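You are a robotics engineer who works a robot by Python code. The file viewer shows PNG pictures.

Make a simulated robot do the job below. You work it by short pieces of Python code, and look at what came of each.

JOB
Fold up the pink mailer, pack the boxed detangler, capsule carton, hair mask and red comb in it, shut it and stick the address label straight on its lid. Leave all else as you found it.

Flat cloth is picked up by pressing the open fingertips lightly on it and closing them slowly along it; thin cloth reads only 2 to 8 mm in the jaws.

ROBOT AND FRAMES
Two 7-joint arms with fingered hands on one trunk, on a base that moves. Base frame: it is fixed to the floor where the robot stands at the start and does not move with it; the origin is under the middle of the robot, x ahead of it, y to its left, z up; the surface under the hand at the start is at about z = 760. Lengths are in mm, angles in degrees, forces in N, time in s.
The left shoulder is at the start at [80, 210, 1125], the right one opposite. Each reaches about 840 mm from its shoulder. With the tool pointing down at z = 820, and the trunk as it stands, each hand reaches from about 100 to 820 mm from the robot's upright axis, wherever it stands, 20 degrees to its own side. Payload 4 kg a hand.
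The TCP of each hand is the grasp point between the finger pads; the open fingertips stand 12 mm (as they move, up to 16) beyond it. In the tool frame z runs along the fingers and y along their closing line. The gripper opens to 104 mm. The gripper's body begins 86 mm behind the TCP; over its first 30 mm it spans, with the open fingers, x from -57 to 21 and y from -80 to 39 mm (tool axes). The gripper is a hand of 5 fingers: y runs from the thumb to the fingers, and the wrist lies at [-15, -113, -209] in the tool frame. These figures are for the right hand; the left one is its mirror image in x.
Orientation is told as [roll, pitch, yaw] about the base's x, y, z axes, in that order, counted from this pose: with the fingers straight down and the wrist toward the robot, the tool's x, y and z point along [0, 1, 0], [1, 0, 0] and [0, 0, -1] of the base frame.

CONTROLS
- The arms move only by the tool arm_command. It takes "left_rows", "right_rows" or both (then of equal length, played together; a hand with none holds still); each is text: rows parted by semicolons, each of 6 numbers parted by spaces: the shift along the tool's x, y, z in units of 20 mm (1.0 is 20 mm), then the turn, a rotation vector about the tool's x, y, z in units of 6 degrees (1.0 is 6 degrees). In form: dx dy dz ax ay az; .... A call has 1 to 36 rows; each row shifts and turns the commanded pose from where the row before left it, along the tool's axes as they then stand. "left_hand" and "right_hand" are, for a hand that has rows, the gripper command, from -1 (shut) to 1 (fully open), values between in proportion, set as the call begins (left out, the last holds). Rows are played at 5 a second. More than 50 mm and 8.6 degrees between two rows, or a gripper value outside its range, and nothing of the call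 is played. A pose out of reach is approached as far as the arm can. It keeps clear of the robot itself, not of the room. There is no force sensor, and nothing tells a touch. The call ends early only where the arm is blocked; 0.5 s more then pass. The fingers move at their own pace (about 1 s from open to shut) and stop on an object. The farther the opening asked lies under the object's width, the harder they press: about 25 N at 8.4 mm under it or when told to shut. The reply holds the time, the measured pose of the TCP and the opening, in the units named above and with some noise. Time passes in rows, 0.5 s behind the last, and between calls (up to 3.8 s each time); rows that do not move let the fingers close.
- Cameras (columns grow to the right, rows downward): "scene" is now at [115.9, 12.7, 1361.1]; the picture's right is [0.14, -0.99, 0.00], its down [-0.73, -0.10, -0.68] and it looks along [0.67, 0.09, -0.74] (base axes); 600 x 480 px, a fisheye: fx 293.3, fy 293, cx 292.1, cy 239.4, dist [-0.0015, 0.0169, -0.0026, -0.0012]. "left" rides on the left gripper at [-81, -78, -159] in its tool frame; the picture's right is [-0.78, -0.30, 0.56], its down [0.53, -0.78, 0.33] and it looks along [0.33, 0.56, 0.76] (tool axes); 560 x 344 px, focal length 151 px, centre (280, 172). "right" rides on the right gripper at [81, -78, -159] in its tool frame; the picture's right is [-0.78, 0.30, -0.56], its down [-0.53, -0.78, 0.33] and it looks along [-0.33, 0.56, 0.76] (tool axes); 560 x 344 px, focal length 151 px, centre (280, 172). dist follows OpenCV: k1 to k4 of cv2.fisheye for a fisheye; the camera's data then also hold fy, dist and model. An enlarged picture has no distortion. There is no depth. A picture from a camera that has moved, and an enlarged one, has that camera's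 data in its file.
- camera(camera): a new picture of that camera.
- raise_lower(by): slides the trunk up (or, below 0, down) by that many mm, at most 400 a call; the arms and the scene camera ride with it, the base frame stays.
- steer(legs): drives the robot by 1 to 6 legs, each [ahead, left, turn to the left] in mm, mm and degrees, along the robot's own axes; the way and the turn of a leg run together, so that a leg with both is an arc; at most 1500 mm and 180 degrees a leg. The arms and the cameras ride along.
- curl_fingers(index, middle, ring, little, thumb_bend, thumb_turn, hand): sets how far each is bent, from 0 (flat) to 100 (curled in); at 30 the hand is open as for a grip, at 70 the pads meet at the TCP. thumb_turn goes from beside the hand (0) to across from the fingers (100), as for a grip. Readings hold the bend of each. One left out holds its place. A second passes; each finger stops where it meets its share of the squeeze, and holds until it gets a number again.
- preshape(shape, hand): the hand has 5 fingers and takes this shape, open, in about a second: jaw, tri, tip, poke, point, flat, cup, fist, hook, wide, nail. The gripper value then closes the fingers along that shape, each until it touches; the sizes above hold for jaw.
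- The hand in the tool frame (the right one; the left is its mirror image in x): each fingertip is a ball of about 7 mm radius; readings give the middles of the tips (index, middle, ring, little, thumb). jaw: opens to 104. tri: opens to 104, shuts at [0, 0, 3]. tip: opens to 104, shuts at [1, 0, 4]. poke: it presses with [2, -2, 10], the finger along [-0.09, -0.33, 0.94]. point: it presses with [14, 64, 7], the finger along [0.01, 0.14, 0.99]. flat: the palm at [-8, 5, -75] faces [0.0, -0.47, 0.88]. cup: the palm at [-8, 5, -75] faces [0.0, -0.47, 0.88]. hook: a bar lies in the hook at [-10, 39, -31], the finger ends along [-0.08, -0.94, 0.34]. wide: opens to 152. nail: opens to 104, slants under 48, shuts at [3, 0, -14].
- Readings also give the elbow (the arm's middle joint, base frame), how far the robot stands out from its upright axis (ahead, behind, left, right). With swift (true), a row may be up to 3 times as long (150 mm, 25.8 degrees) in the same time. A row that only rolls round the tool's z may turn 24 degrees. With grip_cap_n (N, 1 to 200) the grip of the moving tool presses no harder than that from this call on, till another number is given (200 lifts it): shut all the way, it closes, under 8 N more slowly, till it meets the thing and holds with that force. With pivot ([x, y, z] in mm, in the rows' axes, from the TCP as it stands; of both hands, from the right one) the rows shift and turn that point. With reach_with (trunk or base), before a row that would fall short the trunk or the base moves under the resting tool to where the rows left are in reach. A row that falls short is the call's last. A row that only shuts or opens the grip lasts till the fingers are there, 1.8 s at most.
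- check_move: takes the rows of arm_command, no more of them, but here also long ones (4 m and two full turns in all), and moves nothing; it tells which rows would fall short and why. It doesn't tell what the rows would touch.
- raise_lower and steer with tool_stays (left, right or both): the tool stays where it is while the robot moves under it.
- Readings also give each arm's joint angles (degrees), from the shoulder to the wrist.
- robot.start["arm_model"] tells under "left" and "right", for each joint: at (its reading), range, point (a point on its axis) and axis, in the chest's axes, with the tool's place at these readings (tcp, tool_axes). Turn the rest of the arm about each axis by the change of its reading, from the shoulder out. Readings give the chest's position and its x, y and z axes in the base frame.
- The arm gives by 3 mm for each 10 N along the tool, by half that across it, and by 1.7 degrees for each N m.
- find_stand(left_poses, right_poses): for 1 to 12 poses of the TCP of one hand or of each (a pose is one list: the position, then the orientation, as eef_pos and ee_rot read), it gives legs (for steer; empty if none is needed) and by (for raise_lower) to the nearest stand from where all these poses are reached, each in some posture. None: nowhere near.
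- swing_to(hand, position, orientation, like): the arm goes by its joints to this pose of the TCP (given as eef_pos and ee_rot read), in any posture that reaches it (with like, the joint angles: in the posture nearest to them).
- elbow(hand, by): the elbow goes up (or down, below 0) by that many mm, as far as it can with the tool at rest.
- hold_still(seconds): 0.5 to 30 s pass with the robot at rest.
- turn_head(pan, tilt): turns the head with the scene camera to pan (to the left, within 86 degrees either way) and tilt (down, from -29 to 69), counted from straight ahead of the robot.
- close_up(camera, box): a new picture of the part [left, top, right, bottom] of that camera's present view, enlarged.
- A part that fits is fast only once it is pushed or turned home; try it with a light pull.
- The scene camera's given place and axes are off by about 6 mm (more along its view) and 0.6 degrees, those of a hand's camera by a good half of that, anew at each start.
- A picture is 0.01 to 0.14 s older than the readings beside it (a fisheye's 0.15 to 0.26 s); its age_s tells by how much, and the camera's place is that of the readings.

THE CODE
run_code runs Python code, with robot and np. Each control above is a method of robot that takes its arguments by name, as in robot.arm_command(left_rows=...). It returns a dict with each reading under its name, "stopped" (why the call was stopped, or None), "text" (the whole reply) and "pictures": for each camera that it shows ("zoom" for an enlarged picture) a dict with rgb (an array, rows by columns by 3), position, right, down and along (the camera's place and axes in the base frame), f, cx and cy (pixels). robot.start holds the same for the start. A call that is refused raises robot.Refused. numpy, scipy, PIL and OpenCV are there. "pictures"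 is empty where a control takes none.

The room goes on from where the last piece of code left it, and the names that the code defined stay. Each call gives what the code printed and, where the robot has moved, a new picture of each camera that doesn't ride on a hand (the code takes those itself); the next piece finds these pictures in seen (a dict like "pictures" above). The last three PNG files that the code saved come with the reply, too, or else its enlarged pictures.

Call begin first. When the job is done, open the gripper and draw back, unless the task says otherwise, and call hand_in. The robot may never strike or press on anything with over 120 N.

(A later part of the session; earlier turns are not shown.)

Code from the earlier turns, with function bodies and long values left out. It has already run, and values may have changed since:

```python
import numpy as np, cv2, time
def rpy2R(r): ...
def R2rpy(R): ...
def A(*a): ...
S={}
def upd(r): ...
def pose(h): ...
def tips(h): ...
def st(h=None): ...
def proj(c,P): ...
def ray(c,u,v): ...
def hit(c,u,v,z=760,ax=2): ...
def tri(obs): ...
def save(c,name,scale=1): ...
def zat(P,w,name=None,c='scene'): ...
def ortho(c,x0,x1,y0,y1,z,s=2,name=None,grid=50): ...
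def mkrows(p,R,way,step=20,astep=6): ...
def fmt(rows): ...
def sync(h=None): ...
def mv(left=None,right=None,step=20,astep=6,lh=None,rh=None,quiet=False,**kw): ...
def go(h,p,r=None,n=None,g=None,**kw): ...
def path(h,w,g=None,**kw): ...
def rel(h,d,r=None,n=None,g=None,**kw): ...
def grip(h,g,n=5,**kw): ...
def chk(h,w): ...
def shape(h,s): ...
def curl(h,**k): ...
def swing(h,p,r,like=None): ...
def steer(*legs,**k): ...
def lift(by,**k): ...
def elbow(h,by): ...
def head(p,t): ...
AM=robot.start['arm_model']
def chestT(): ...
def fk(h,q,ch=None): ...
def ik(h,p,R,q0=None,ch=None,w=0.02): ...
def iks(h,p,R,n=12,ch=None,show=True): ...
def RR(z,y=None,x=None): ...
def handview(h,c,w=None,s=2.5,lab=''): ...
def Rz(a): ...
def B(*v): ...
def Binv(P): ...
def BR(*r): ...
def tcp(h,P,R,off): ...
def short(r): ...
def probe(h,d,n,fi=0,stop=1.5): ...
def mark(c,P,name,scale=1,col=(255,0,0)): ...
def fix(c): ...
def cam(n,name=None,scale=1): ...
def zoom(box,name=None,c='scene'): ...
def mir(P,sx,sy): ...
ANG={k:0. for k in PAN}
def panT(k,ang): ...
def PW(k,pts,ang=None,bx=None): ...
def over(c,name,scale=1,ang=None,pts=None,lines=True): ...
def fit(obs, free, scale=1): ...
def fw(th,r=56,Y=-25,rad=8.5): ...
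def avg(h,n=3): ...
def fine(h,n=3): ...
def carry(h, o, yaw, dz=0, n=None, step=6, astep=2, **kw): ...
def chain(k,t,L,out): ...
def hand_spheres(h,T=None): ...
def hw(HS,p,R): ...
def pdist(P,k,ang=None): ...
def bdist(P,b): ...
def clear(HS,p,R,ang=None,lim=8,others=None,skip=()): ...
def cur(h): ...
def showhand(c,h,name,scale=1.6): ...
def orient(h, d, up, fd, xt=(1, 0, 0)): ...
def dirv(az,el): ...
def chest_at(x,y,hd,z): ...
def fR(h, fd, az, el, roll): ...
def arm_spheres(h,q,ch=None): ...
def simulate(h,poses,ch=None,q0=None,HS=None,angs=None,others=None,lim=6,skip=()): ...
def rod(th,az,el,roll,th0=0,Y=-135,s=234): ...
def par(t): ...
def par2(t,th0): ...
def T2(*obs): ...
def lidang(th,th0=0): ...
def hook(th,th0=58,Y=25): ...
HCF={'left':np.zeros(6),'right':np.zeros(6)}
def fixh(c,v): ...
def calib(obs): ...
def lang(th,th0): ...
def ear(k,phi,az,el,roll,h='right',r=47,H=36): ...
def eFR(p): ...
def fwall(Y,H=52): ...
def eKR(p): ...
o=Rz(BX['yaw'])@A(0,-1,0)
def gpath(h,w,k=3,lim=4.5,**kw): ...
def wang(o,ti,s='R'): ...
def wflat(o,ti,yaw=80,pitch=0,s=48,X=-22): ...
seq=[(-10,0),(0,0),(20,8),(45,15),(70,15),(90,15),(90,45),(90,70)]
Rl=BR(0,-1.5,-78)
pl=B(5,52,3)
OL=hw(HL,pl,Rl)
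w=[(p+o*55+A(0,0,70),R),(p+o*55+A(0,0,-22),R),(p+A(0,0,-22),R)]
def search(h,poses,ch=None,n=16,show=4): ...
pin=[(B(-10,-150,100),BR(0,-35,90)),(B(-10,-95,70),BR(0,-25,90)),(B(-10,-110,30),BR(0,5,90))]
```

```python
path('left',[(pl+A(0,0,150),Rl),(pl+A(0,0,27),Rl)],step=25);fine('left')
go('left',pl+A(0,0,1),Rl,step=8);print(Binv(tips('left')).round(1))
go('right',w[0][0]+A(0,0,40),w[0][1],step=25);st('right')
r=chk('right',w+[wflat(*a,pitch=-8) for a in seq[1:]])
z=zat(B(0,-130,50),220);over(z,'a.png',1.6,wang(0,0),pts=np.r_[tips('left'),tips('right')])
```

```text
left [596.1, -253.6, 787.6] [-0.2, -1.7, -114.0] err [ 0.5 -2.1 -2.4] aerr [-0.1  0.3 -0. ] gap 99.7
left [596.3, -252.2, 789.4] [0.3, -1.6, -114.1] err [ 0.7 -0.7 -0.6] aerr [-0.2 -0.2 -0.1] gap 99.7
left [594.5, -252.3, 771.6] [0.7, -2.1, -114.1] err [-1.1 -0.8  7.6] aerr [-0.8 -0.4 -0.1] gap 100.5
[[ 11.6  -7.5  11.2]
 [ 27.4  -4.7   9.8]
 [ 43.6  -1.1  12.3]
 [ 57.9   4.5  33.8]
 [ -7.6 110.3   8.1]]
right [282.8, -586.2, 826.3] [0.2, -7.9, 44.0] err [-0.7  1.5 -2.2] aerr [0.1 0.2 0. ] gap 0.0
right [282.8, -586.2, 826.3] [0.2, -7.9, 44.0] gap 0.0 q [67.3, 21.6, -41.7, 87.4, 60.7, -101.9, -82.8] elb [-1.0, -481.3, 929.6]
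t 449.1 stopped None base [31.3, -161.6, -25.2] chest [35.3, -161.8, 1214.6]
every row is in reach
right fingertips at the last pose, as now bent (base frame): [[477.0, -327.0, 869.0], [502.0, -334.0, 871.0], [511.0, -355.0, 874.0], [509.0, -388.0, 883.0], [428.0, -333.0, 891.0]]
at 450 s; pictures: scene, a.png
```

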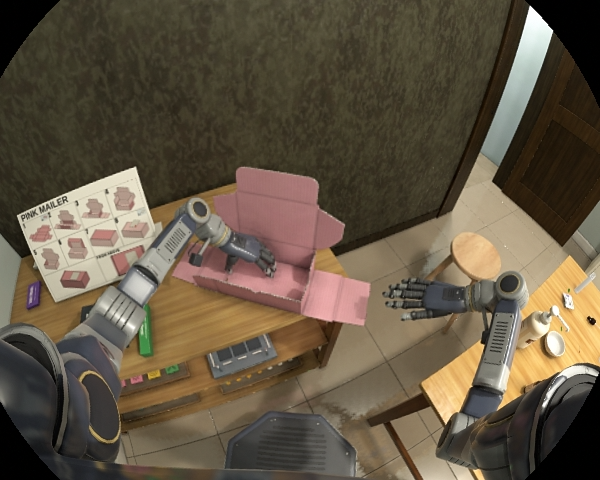

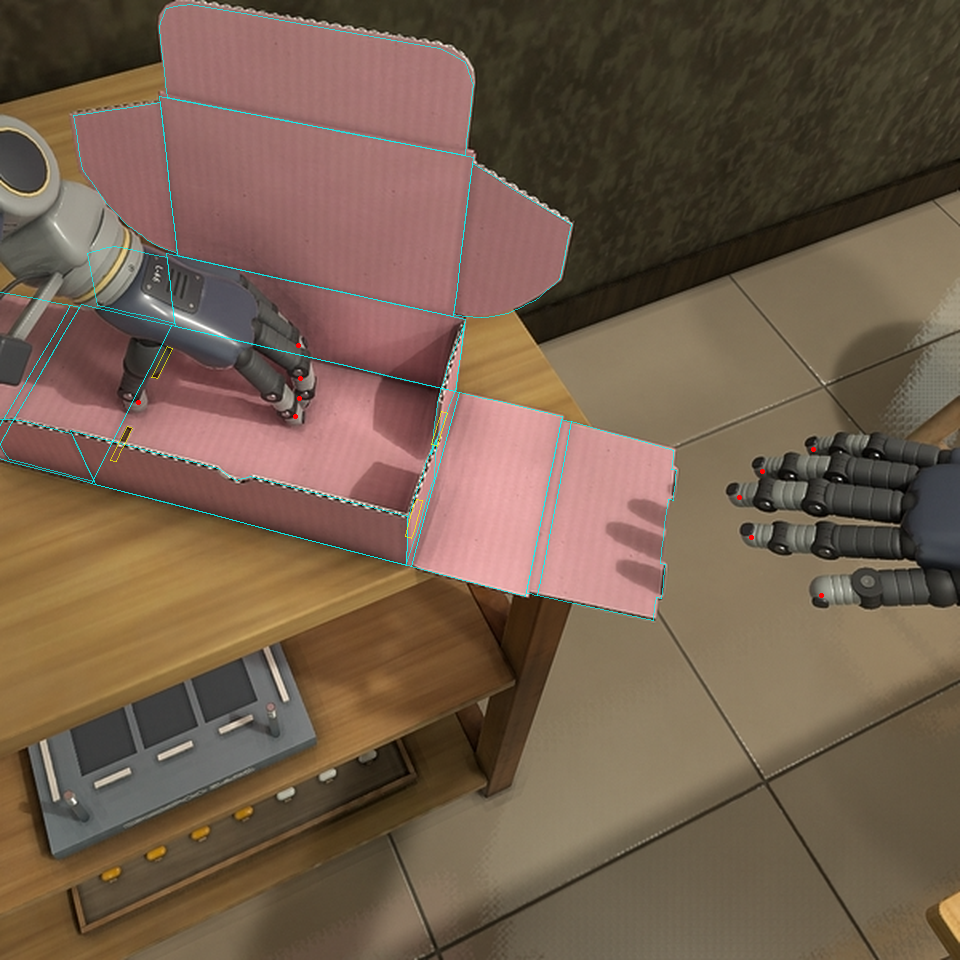

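```python
path('right',w[1:],step=15)
gpath('right',[(*wflat(a,min(max(a,0)*0.3,8),pitch=-8),1) for a in range(-5,86,5)],k=5)
ANG.update(wang(85,8))
z=zat(B(0,-110,70),170);over(z,'a.png',1.6,pts=np.r_[tips('left'),tips('right')]);over(fixh(cam('left'),HCF['left']),'b.png',2)
```

```text
right [316.5, -541.2, 695.2] [0.2, -7.8, 44.0] err [ 0.7  2.  -1.3] aerr [0.  0.3 0. ] gap 0.0
right done [385.4, -445.6, 861.8] [-1.7 -1.6  2. ]
at 462 s; pictures: scene, a.png, b.png
```

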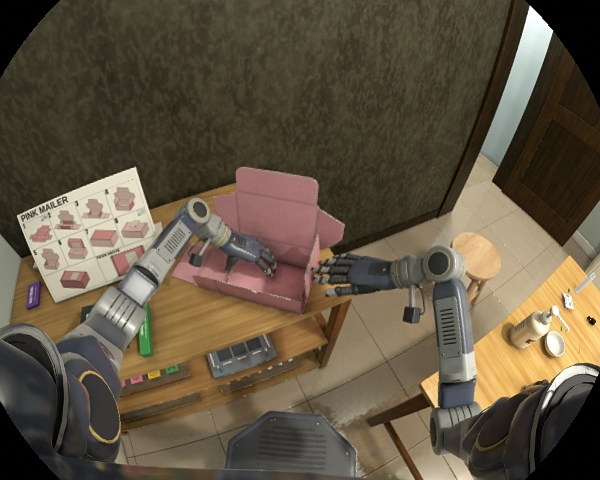

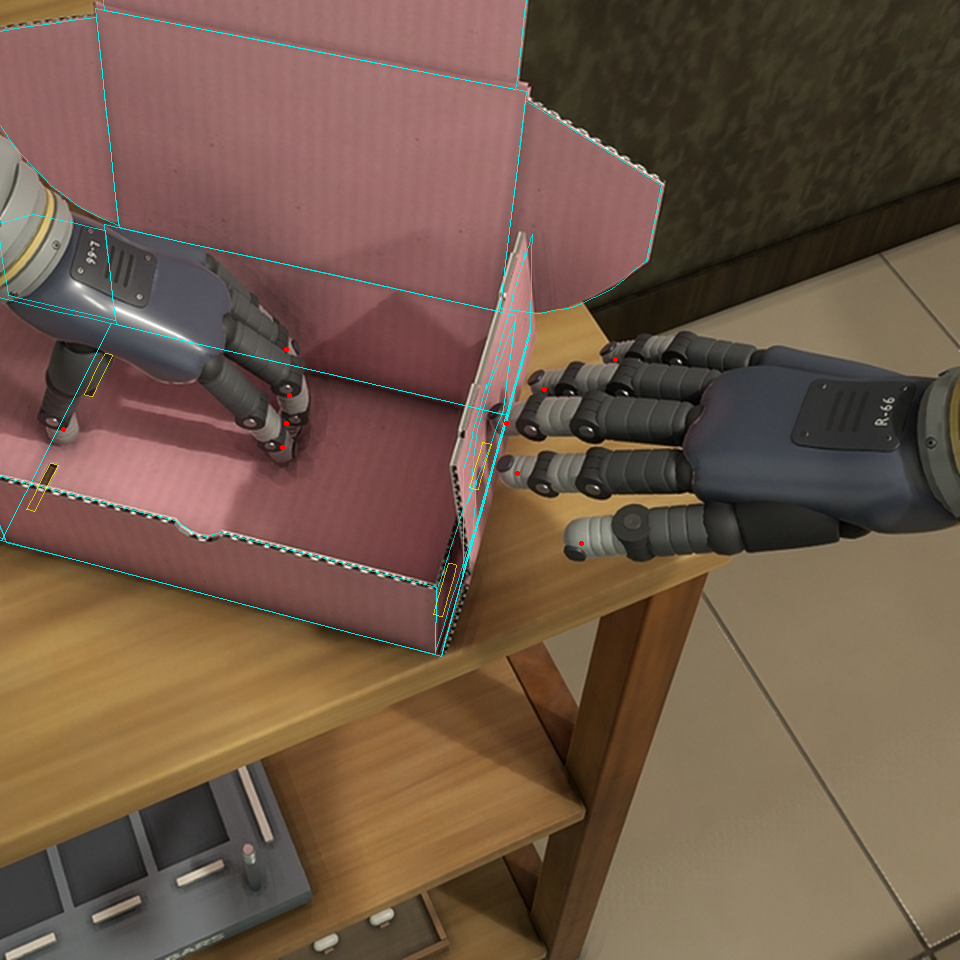

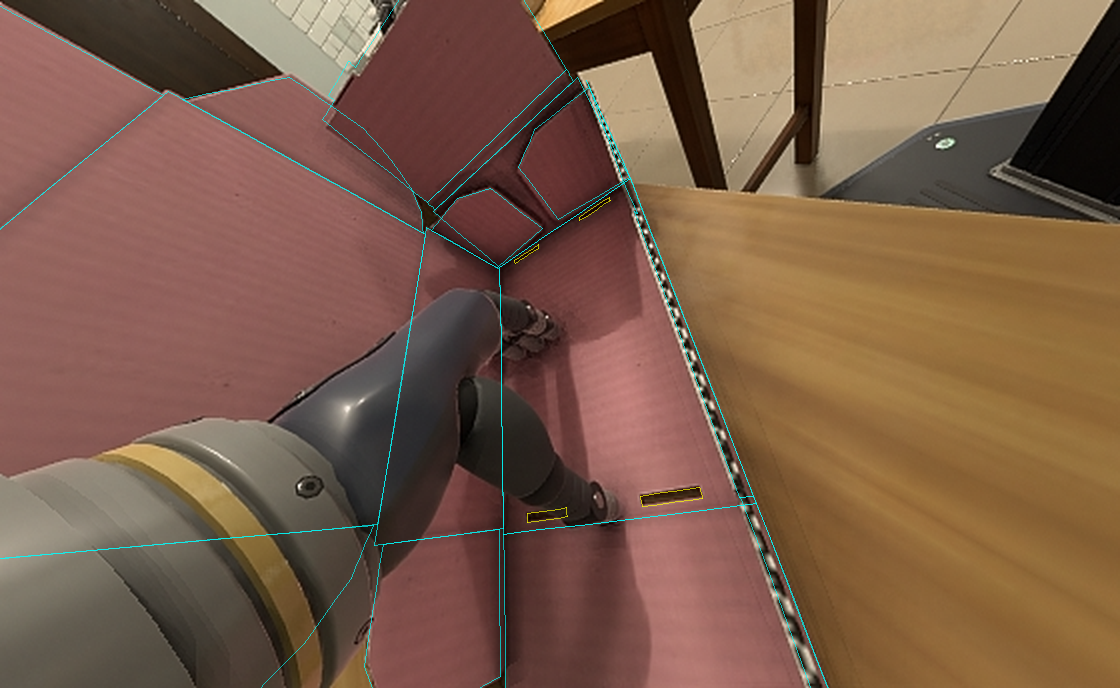

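```python
def wf2(ti): return wflat(90,ti,yaw=85,pitch=np.interp(ti,[0,90],[-8,12]),s=50,X=-12)
gpath('right',[(*wf2(a),1) for a in range(10,91,8)],k=4)
ANG.update(wang(90,90))
z=zat(B(0,-90,70),110);over(z,'a.png',1.6,pts=np.r_[tips('right')]);save(z,'c.png',1.6);over(fixh(cam('right'),HCF['right']),'b.png',2)
```

```text
right done [437.5, -406.6, 858.1] [1.4 0.2 0.8]
at 470 s; pictures: scene, a.png, c.png, b.png
```

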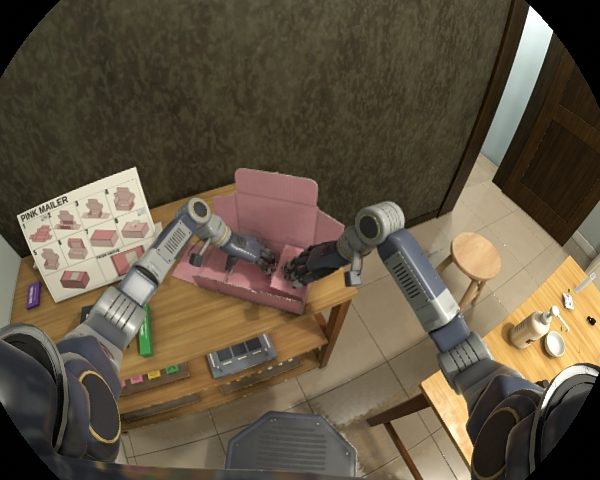

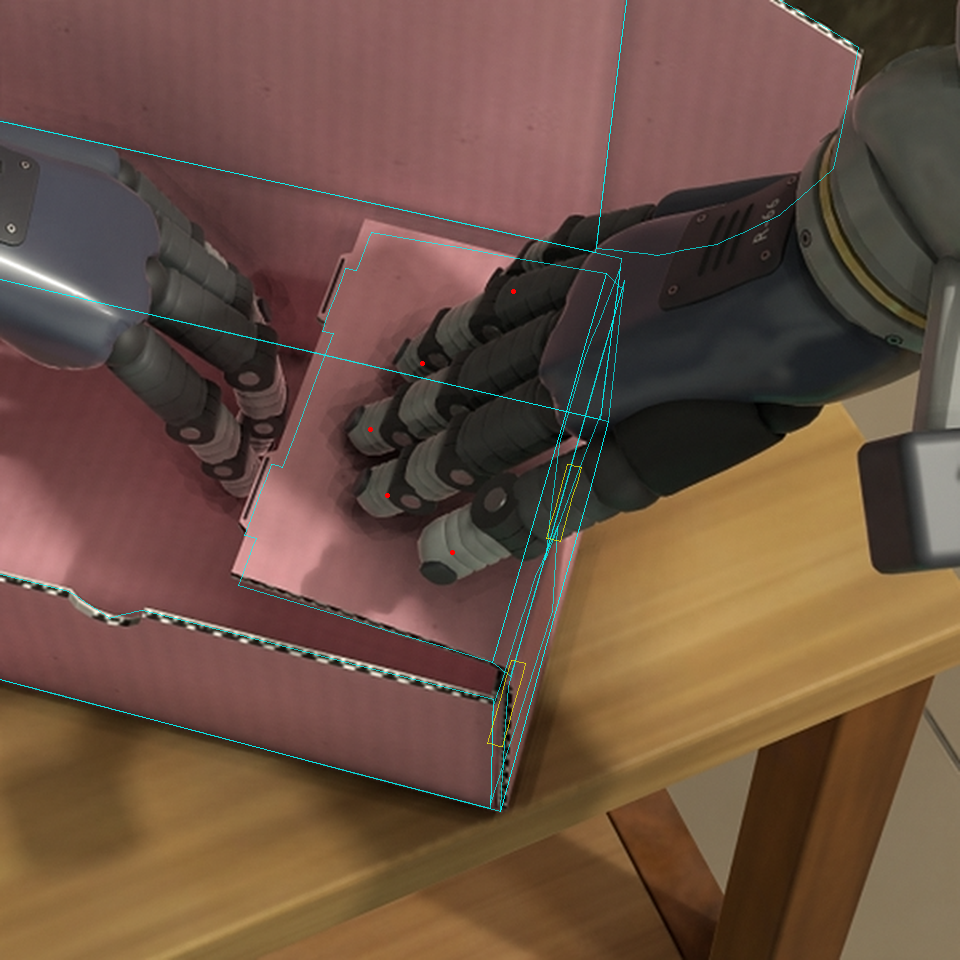

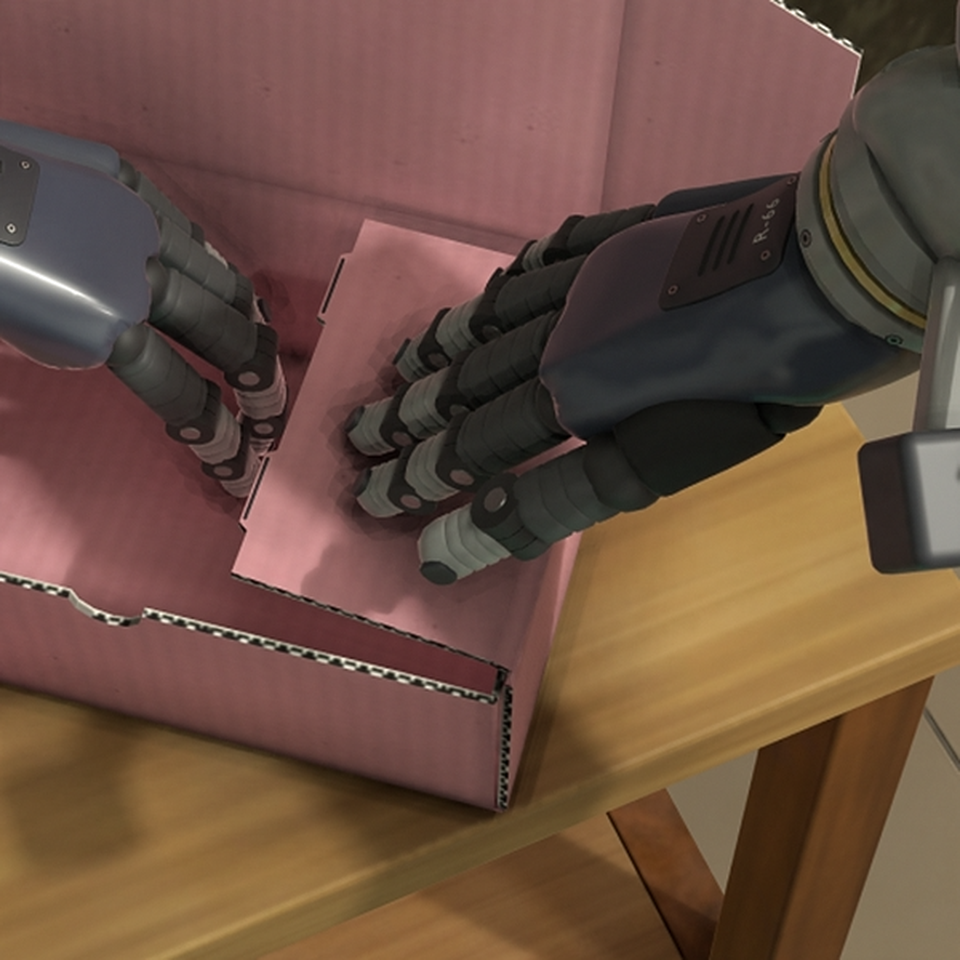

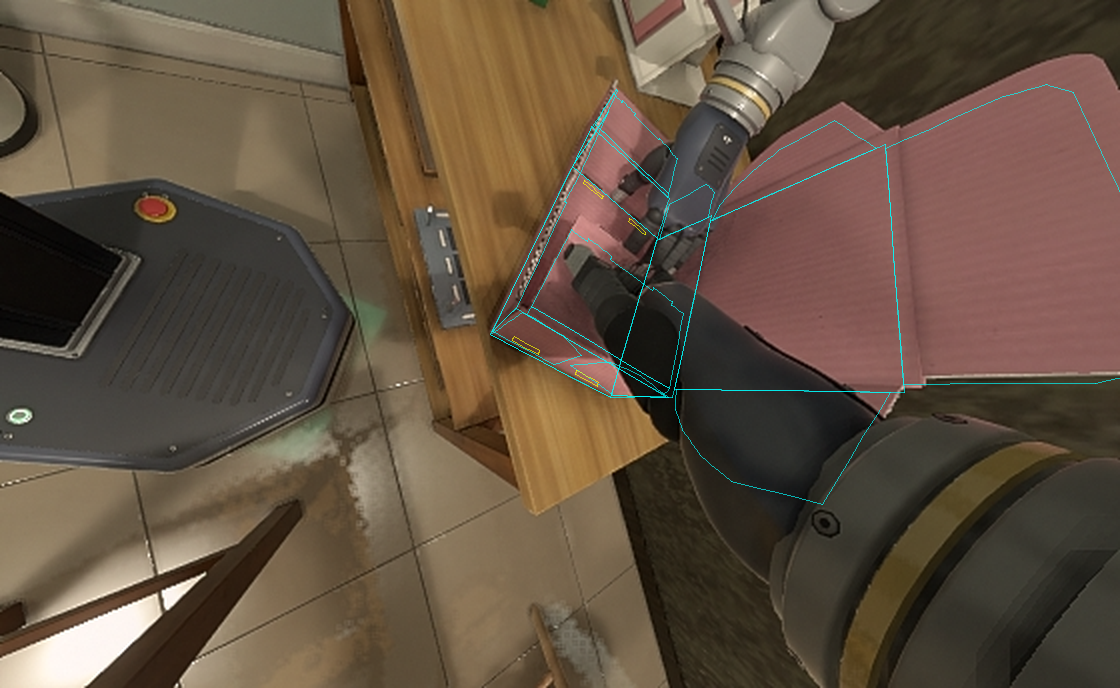

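```python
path('right',[(*wf2(a),1) for a in range(80,9,-10)]+[(*wflat(a,12,yaw=85,pitch=-8,s=50,X=-12),1) for a in range(85,39,-7)])
rel('right',o*25+A(0,0,30))
shape('right','jaw')
ANG.update(wang(53,25))
z=zat(B(0,-130,70),130);over(z,'a.png',1.6,pts=np.r_[tips('right')]);cr=cam('right');over(cr,'b.png',2)
```

```text
right [348.5, -524.0, 822.8] [0.0, -8.3, 49.1] err [-2.   3.1  0.6] aerr [ 0.2 -0.2  0.1] gap 0.0
right [336.1, -544.5, 852.5] [-0.1, -8.2, 49.1] err [0.3 2.8 0.3] aerr [ 0.1 -0.2  0.1] gap 0.0
at 478 s; pictures: scene, a.png, b.png
```

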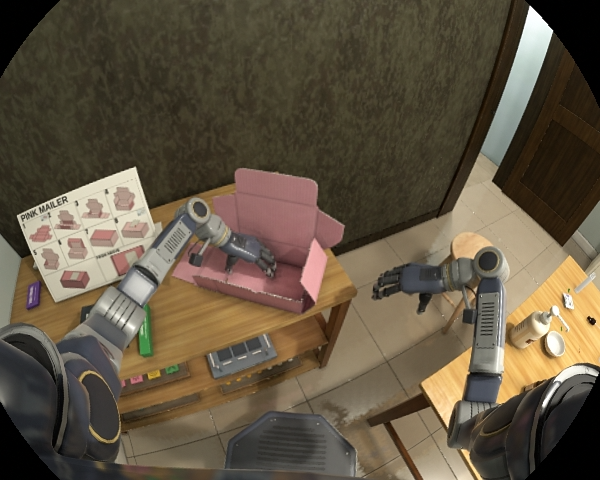

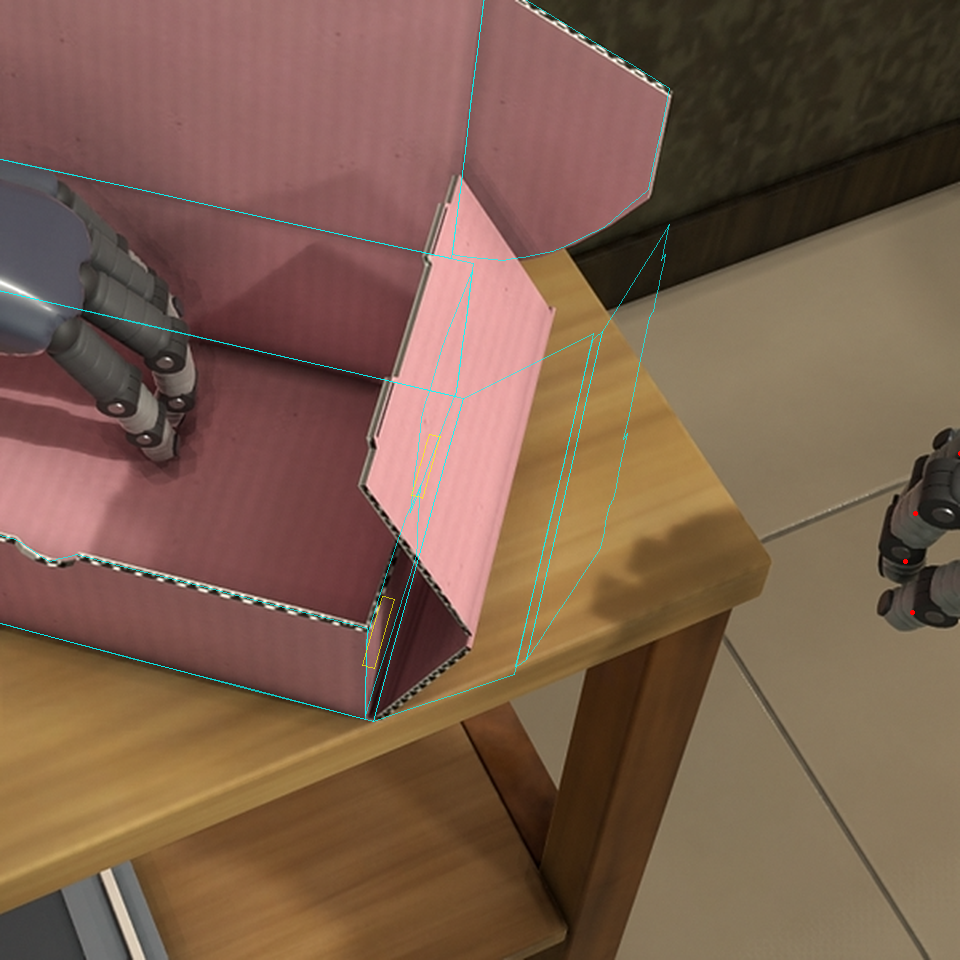

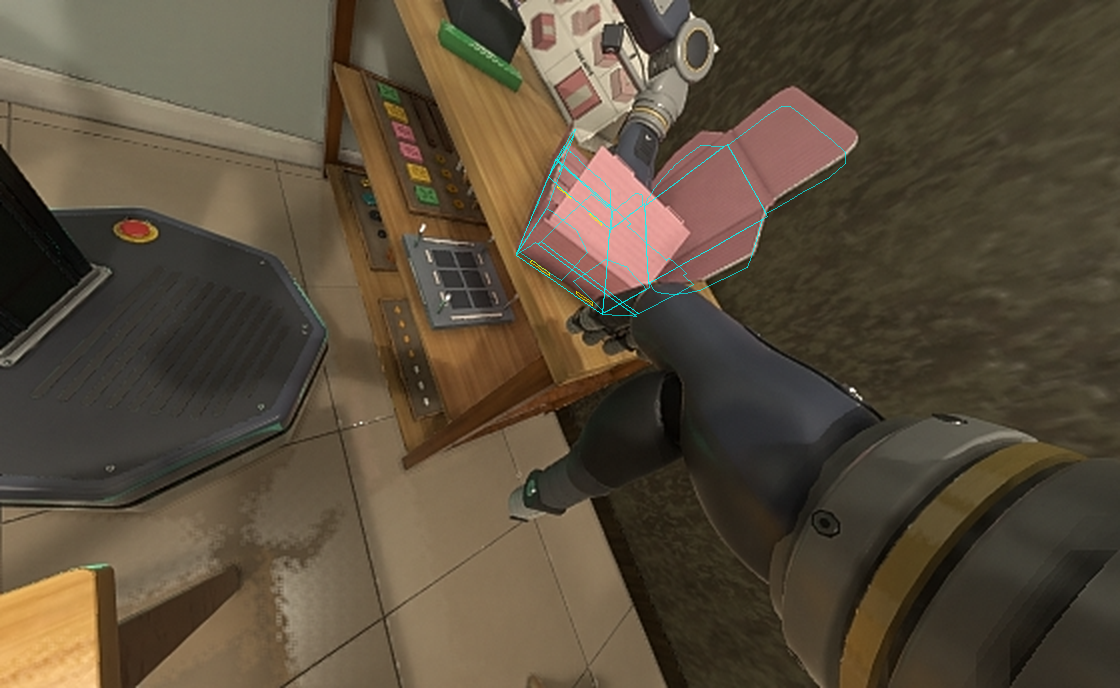

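```python
fit([(z,'oR',(-73,-194.5),(467,651)),(z,'tR',(-70,-202),(470,634)),(z,'tR',(70,-202),(553,309)),(z,'iR',(-66,-277),(363,485)),(z,'iR',(66,-277),(458,176))],['oR','tR','iR'],1.6)
def jawT(g,h='right'):
    s=(104-g)/104;T=A([[6,59,3],[-11,59,4],[-28,60,0],[-43,57,-19],[0,-60,2]])*(1-s)+A([[6,7,4],[-11,7,4],[-27,8,0],[-42,10,-12],[0,-8,3]])*s
    T[:,2]+=3*np.sin(np.pi*s)*A(1,1,1,1,.5)
    return T*(A(-1,1,1) if h=='left' else 1)
def pinch(psi,s=55,side='R',X0=-11):
    # returns pose, gap
    a=np.radians(psi);f=A(6+s*np.cos(a)+8.5*np.sin(a),81-s*np.sin(a)+8.5*np.cos(a))
    if psi>=0:
        t=A(-9,np.interp(psi,[0,30,60,90],[55,45,35,f[1]+1]))
    else:
        pit=np.radians(np.interp(psi,[-40,0],[-38,-26]));t=f-78*A(np.cos(pit),-np.sin(pit))
    d=f-t;pit=-np.degrees(np.arctan2(d[1],d[0]));gap=np.linalg.norm(d)-15;m=(f+t)/2
    sg=1 if side=='R' else -1
    R=BR(0,pit,90*sg);return B(X0,(m[0]-116.5)*sg,m[1])-R@A(0,-.5,5),R,gap
def pang(psi,s='R'): 
    ti=90+psi;t=min(90,ti*0.6);return {'o'+s:90,'t'+s:t,'i'+s:ti-t}
for psi in (-40,-20,0,15,30,45,60,75,90):
    p,R,g=pinch(psi);print(psi,round(g),R2rpy(R).round(0),clear(hand_spheres('right',jawT(g)),p,R,pang(psi),6,OL))
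p0,R0_,g0=pinch(-40)
simulate('right',[(p0+o*70+A(0,0,10),R0_)]+[pinch(a)[:2] for a in (-40,0,45,90)],None,S['right_joint angles'])
print(clear(hand_spheres('right',jawT(g0)),p0+o*45,R0_,None,10),clear(hand_spheres('right',jawT(g0)),p0+o*30,R0_,None,10))
```

```text
{'oR': 66.9, 'tR': 27.8, 'iR': 26.6} res [0.6 1.1 2.  1.6 0.9]
-40 63 [ -0. -38.  54.] ['iR-midT -7', 'iR-idxT -6', 'iR-ringT -3']
-20 63 [ -0. -32.  54.] ['eFR-thumbT 4', 'oR-thumbT 3', 'iR-midT -5', 'iR-idxT -5', 'iR-ringT -1']
0 63 [  0. -26.  54.] ['eFR-thumbT 1', 'oR-thumbT 1', 'iR-midT -4', 'iR-idxT -4', 'iR-ringT -0']
15 60 [  0. -20.  54.] ['eFR-thumbT 1', 'oR-thumbT 0', 'iR-midT -3', 'iR-idxT -3', 'iR-ringT 1']
30 54 [  0. -13.  54.] ['eFR-thumbT 1', 'oR-thumbT 0', 'iR-midT -2', 'iR-idxT -2', 'iR-ringT 1']
45 45 [-0. -8. 54.] ['eFR-thumbT 1', 'oR-thumbT 0', 'iR-midT -1', 'iR-idxT -1', 'iR-ringT 2']
60 35 [ 0. -3. 54.] ['eFR-thumbT 1', 'oR-thumbT 0', 'iR-midT -1', 'iR-idxT -1', 'iR-ringT 2']
75 23 [ 0.  5. 54.] ['eFR-thumbT 0', 'oR-thumbT -0', 'iR-midT -1', 'iR-idxT -1', 'iR-ringT 1']
90 9 [ 0.  2. 54.] ['eFR-thumbT 0', 'eFR-idxT 6', 'eKR-ringT 2', 'eKR-midT 4', 'eKR-litT 4', 'oR-thumbT -0', 'iR-midT -1', 'iR-idxT -1', 'iR-ringT 0', 'iR-litT 2']
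0 e0 mg36 [37, 25, -41, 72, 90, -79, -85] elb [  57. -495.  938.] wr [ 332. -613.  968.]  []
1 e0 mg47 [27, 27, -42, 69, 91, -68, -84] elb [  80. -492.  941.] wr [ 373. -556.  958.]  []
2 e0 mg51 [23, 30, -46, 69, 81, -64, -74] elb [  97. -501.  949.] wr [ 396. -525.  974.]  []
3 e0 mg50 [18, 37, -52, 69, 64, -65, -57] elb [ 128. -515.  968.] wr [ 425. -484. 1001.]  []
4 e0 mg46 [16, 40, -55, 67, 58, -69, -51] elb [ 142. -521.  977.] wr [ 436. -469. 1005.]  []
['iR-ringT -8', 'iR-mid2 -7', 'iR-idx2 -7', 'iR-litT 7'] ['iR-mid1 -9', 'iR-ring1 -7', 'iR-idx1 -6', 'iR-litT -5']
at 478 s; pictures: none, as the robot has not moved
```

```python
def gv(g): return float(np.clip(g/52-1,-1,1))
def phaseA(oo,ti=54,side='R',lift_=0):
    sg=1 if side=='R' else -1
    R=BR(0,-39,90*sg);P=PW('i'+side,[(-11,-254*sg,-8.5-lift_)],wang(oo,ti,side))[0]
    return P-R@A(0,38.5,5),R
pa,Ra=phaseA(64,lift_=15)
path('right',[(pa+o*40+A(0,0,10),Ra),(pa,Ra)],g=gv(63),step=15);fine('right')
gpath('right',[(*phaseA(a),1) for a in range(66,91,4)]+[(*pinch(a)[:2],1) for a in (-30,-22,-15,-7,0)],k=4)
for psi in (15,30,38,45):
    p,R,g=pinch(psi);go('right',p,R,n=2,g=gv(g),grip_cap_n=30)
ANG.update(wang(90,135))
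print(S['right_fingertips'],Binv(tips('right')).round(1))
z=zat(B(0,-100,60),110);over(z,'a.png',1.6,pts=np.r_[tips('right')]);over(fixh(cam('left'),HCF['left']),'b.png',2)
```

```text
right [445.4, -427.3, 874.8] [-0.2, -38.8, 54.1] err [-0.9  2.5 -0.9] aerr [-0.3 -0.  -0. ] gap 62.7
right [446.6, -428.4, 876.3] [0.0, -39.4, 54.0] err [0.3 1.4 0.6] aerr [ 0.3 -0.2 -0. ] gap 62.7
right done [497.4, -360.2, 838.4] [-0.7 -2.8  0.9]
right [497.9, -359.4, 829.4] [0.3, -20.0, 54.0] err [-0.4 -1.1  2. ] aerr [ 0.5 -0.   0.1] gap 59.3
right [498.3, -360.6, 821.3] [0.1, -13.9, 54.1] err [ 0.7 -1.4  3.4] aerr [ 0.5 -0.2  0.1] gap 51.2
right [498.7, -362.3, 815.6] [0.2, -10.4, 54.2] err [ 2.  -1.9  2.5] aerr [0.2 0.1 0.2] gap 47.6
right [497.8, -361.9, 812.6] [0.2, -7.8, 54.2] err [ 2.  -0.2  3.5] aerr [0.2 0.1 0.2] gap 44.2
[[5.1, 29.0, 4.0], [-10.5, 29.8, 4.2], [-27.1, 26.7, 0.0], [-42.6, 27.0, -11.9], [-0.1, -28.4, 2.8]] [[ -14.4  -65.5   52.6]
 [   1.1  -64.6   52.4]
 [  17.8  -68.2   56.1]
 [  33.3  -69.5   67.9]
 [  -9.1 -122.5   46. ]]
at 495 s; pictures: scene, a.png, b.png
```

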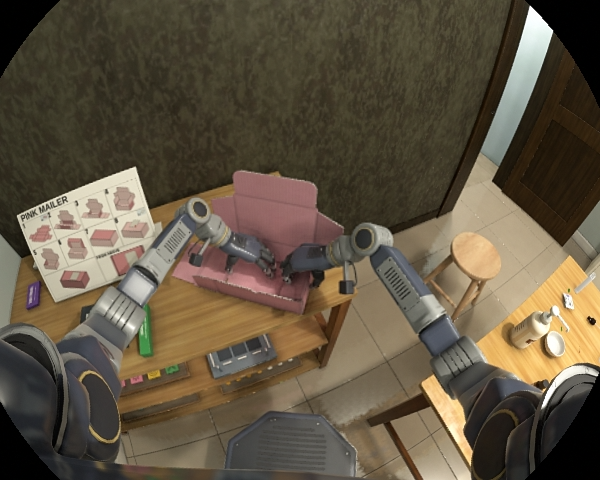

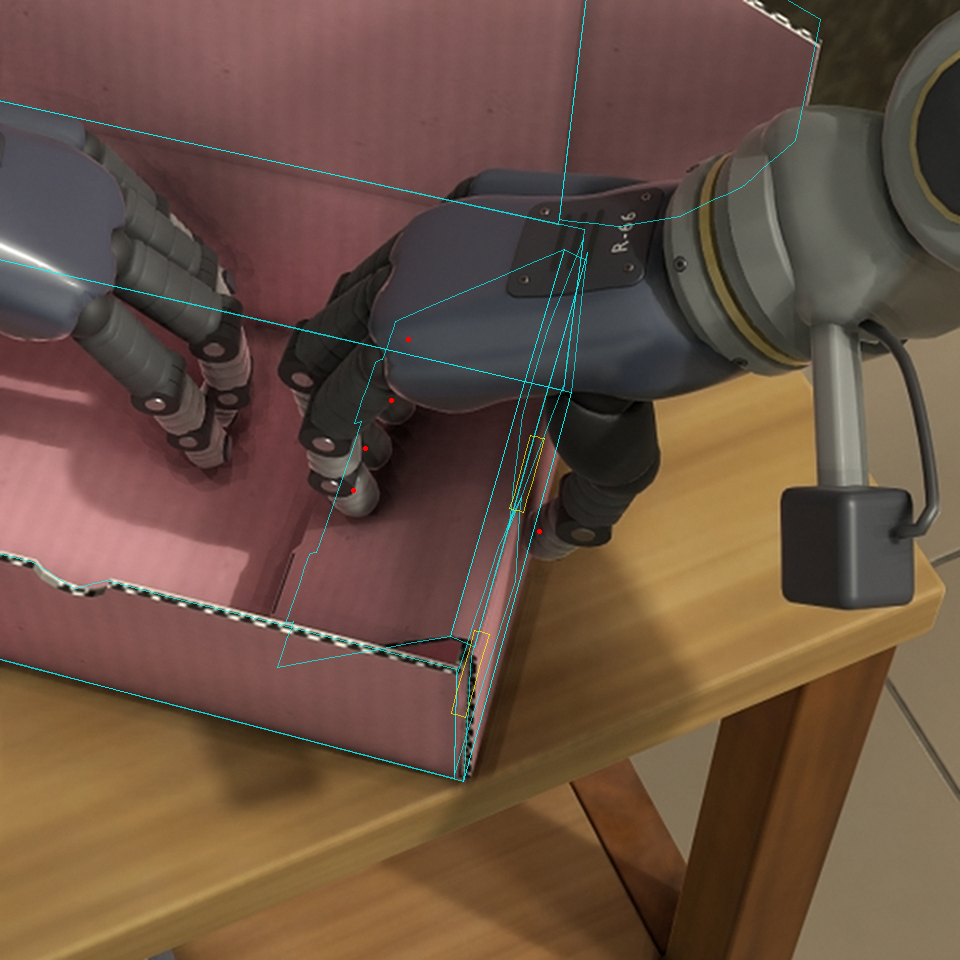

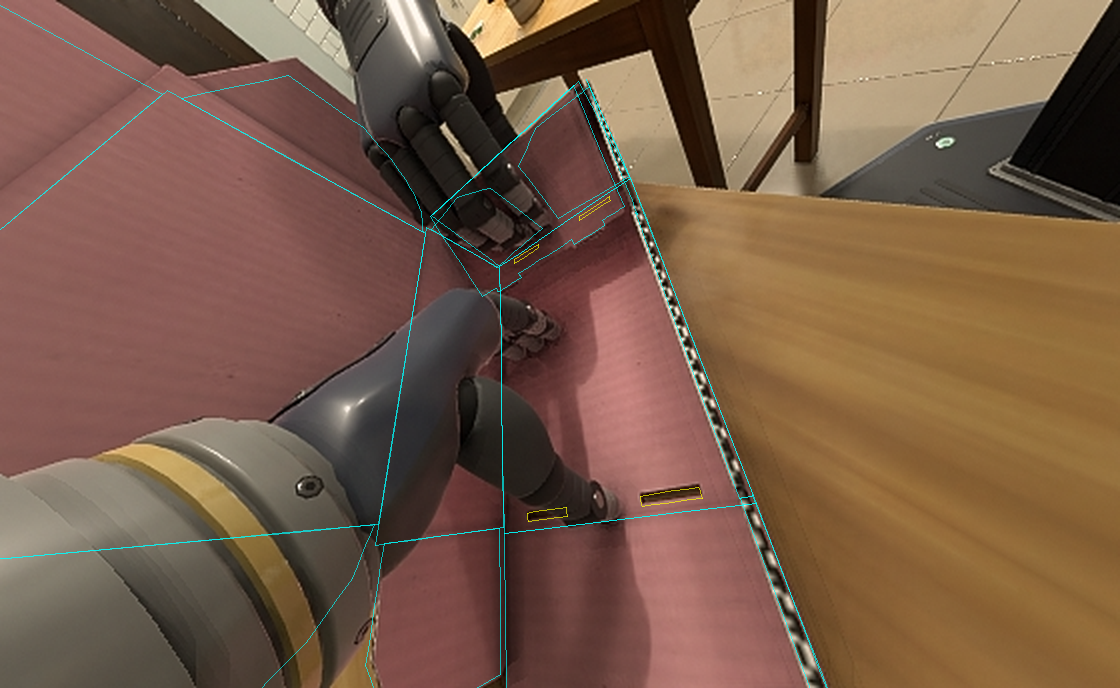

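```python
for psi in (52,60,66,72,78,84):
    p,R,g=pinch(psi);go('right',p+o*2+A(0,0,-1),R,n=2,g=gv(g),grip_cap_n=30);print(psi,round(g,1),Binv(tips('right'))[[0,1,2,4]].round(1).tolist())
ANG.update(wang(90,174),K=85)
z=zat(B(0,-100,40),110);over(z,'a.png',1.6,pts=np.r_[tips('right')]);zl=zoom([220,50,340,170],None,'left');save(zl,'b.png',1.8)
```

```text
right [495.0, -365.7, 807.0] [-0.1, -5.5, 54.2] err [ 1.5 -0.8  2.7] aerr [ 0.  -0.2  0.2] gap 37.1
52 40.8 [[-14.7, -74.1, 45.4], [1.4, -73.7, 45.5], [17.7, -75.9, 48.8], [-9.4, -122.6, 41.6]]
right [493.4, -368.1, 802.0] [0.3, -3.0, 54.1] err [ 1.5 -1.1  1.7] aerr [0.2 0.2 0.1] gap 35.4
60 34.9 [[-15.0, -79.8, 39.9], [1.9, -77.7, 40.2], [17.5, -79.0, 43.2], [-9.3, -124.1, 39.2]]
right [491.2, -370.4, 800.0] [0.2, 1.1, 54.1] err [ 0.5 -1.8  1.4] aerr [0.1 0.2 0.1] gap 28.8
66 30.1 [[-15.7, -86.6, 36.5], [0.9, -85.7, 36.6], [17.5, -85.3, 39.9], [-9.3, -124.3, 38.9]]
right [490.6, -371.7, 798.0] [0.1, 3.5, 54.1] err [ 1.2 -1.2  1.4] aerr [ 0.2 -0.1  0.1] gap 25.1
72 25.2 [[-15.4, -88.8, 35.1], [1.8, -87.7, 33.7], [17.5, -88.9, 37.4], [-9.1, -124.0, 37.0]]
right [490.3, -371.8, 797.5] [0.2, 4.5, 54.1] err [2.4 0.8 3.1] aerr [ 0.5 -0.1  0.1] gap 21.8
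78 19.9 [[-15.6, -91.3, 32.1], [2.0, -89.4, 32.5], [17.2, -90.5, 35.8], [-9.3, -124.3, 36.8]]
right [489.0, -372.6, 798.0] [0.1, 4.0, 54.2] err [2.8 2.2 5.7] aerr [ 0.6 -0.3  0.2] gap 20.1
84 14.3 [[-16.2, -92.6, 32.7], [1.4, -90.7, 33.1], [17.0, -91.8, 37.1], [-9.8, -124.1, 36.5]]
at 504 s; pictures: scene, a.png, b.png
```

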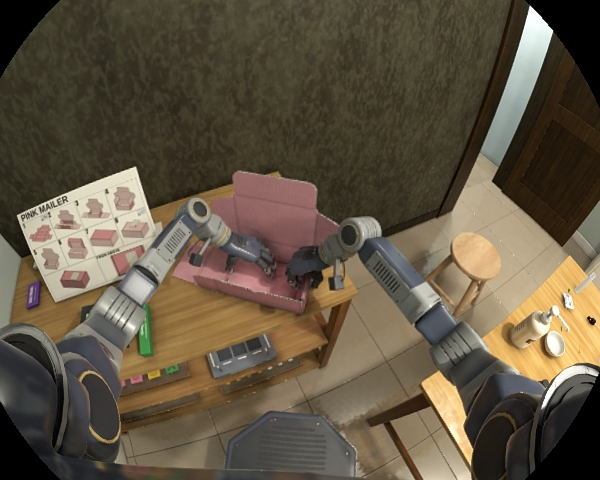

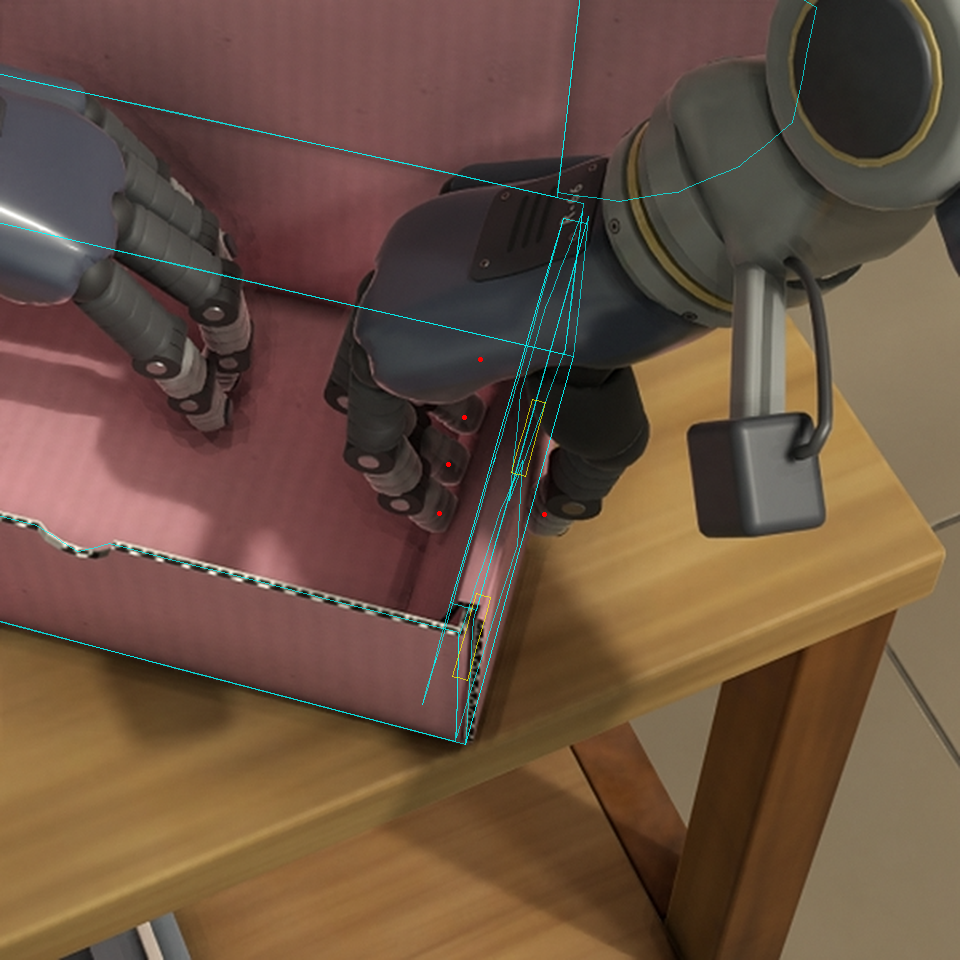

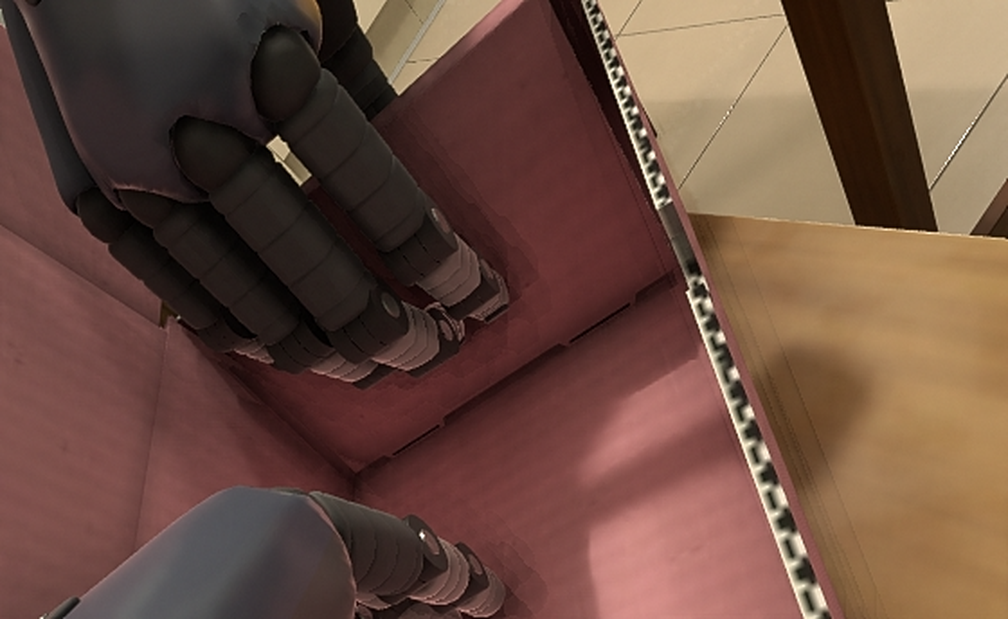

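```python
rel('right',[0,0,6],n=2)
for g in (10,5,0):
    grip('right',gv(g),n=2,grip_cap_n=30);print(g,Binv(tips('right'))[[0,1,2,4]].round(1).tolist())
z=zat(B(0,-100,40),110);over(z,'a.png',1.6,pts=np.r_[tips('right')],lines=False);zl=zoom([220,50,340,170],None,'left');save(zl,'b.png',1.8)
```

```text
right [488.2, -373.1, 799.0] [0.2, 4.3, 54.2] err [2.  1.7 0.7] aerr [ 0.4 -0.   0.2] gap 19.3
right [486.8, -375.9, 798.2] [0.4, 4.5, 54.1] err [ 0.6 -1.1 -0.1] aerr [0.3 0.2 0.1] gap 14.3
10 [[-15.4, -100.7, 34.3], [1.6, -100.0, 34.8], [17.1, -99.3, 37.7], [-10.2, -123.7, 36.6]]
right [485.6, -377.3, 799.4] [0.4, 4.7, 54.1] err [-0.6 -2.5  1.1] aerr [0.2 0.4 0.1] gap 10.8
5 [[-16.3, -105.8, 35.6], [0.9, -104.8, 36.7], [16.2, -102.9, 39.4], [-9.7, -123.4, 37.9]]
right [485.0, -376.7, 798.6] [0.3, 4.7, 54.0] err [-1.2 -1.9  0.3] aerr [ 0.1  0.3 -0. ] gap 7.4
0 [[-18.3, -105.0, 34.3], [-0.6, -104.6, 34.4], [16.9, -104.3, 38.5], [-11.9, -123.2, 37.3]]
at 511 s; pictures: scene, a.png, b.png
```

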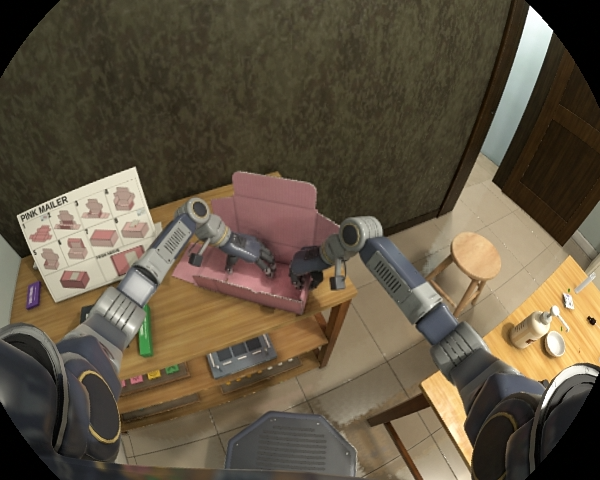

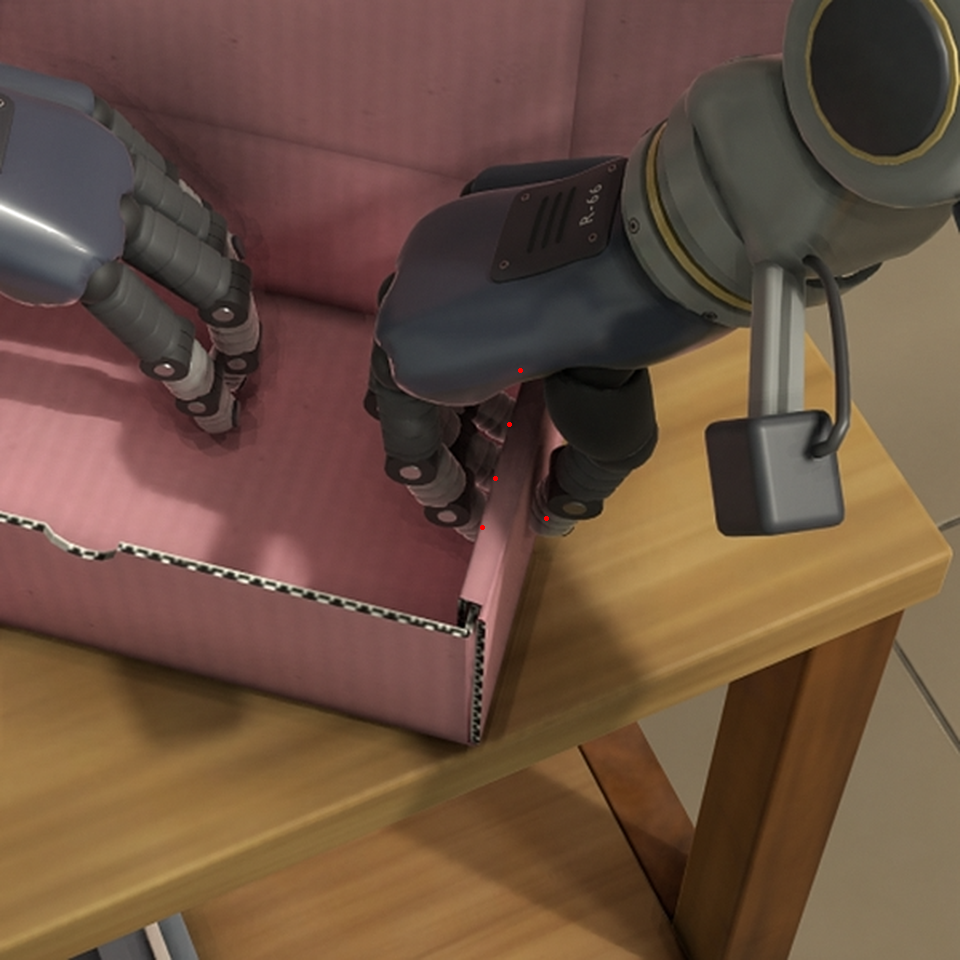

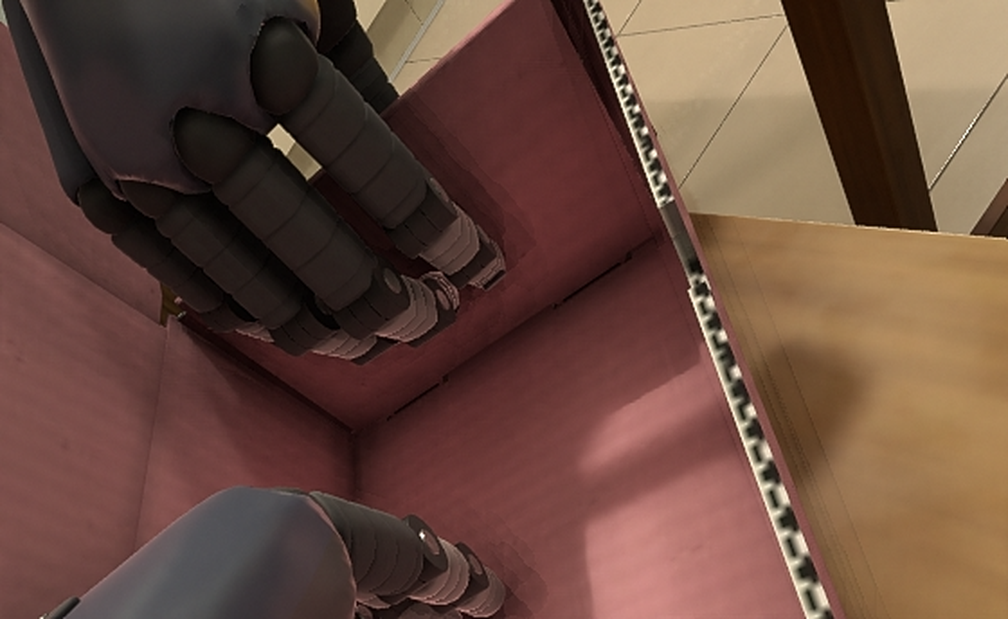

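```python
rel('right',[0,0,-3],n=2)
rel('right',[0,0,2],n=2)
for g in (14,22,34,50):
    grip('right',gv(g),n=2);
rel('right',[0,0,85])
go('right',B(-60,-230,150),BR(0,-10,70))
ANG.update(oR=90,tR=90,iR=90,eKR=90,eFR=90)
z=zat(B(0,-100,40),110);over(z,'a.png',1.6,lines=False);zl=zoom([220,50,340,170],None,'left');save(zl,'b.png',1.8)
z=zat(B(0,0,70),260);over(z,'c.png',1.6)
```

```text
right [485.3, -376.6, 798.2] [0.2, 4.6, 54.0] err [-0.9 -1.8  2.9] aerr [ 0.1  0.1 -0. ] gap 7.3
right [487.0, -377.1, 798.7] [0.2, 4.9, 54.1] err [ 0.8 -2.3  1.4] aerr [-0.1  0.3  0.1] gap 7.7
right [488.0, -375.2, 797.5] [0.3, 4.5, 54.1] err [ 1.8 -0.4  0.2] aerr [0.3 0.2 0.1] gap 13.7
right [487.7, -375.4, 797.3] [0.3, 4.5, 54.1] err [ 1.5 -0.6 -0. ] aerr [0.3 0.2 0.1] gap 20.9
right [487.6, -375.3, 797.3] [0.3, 4.5, 54.1] err [ 1.4 -0.5 -0. ] aerr [0.3 0.2 0.1] gap 32.5
right [487.6, -375.3, 797.3] [0.3, 4.5, 54.1] err [ 1.4 -0.5 -0. ] aerr [0.3 0.2 0.1] gap 47.7
right [488.2, -375.4, 884.3] [0.2, 4.5, 54.1] err [ 2.  -0.6  2. ] aerr [0.2 0.1 0.1] gap 47.7
right [380.1, -441.9, 910.3] [0.0, -10.2, 34.4] err [ 2.8 -0.4  0.3] aerr [ 0.1 -0.2  0.4] gap 47.7
at 525 s; pictures: scene, a.png, b.png, c.png
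```

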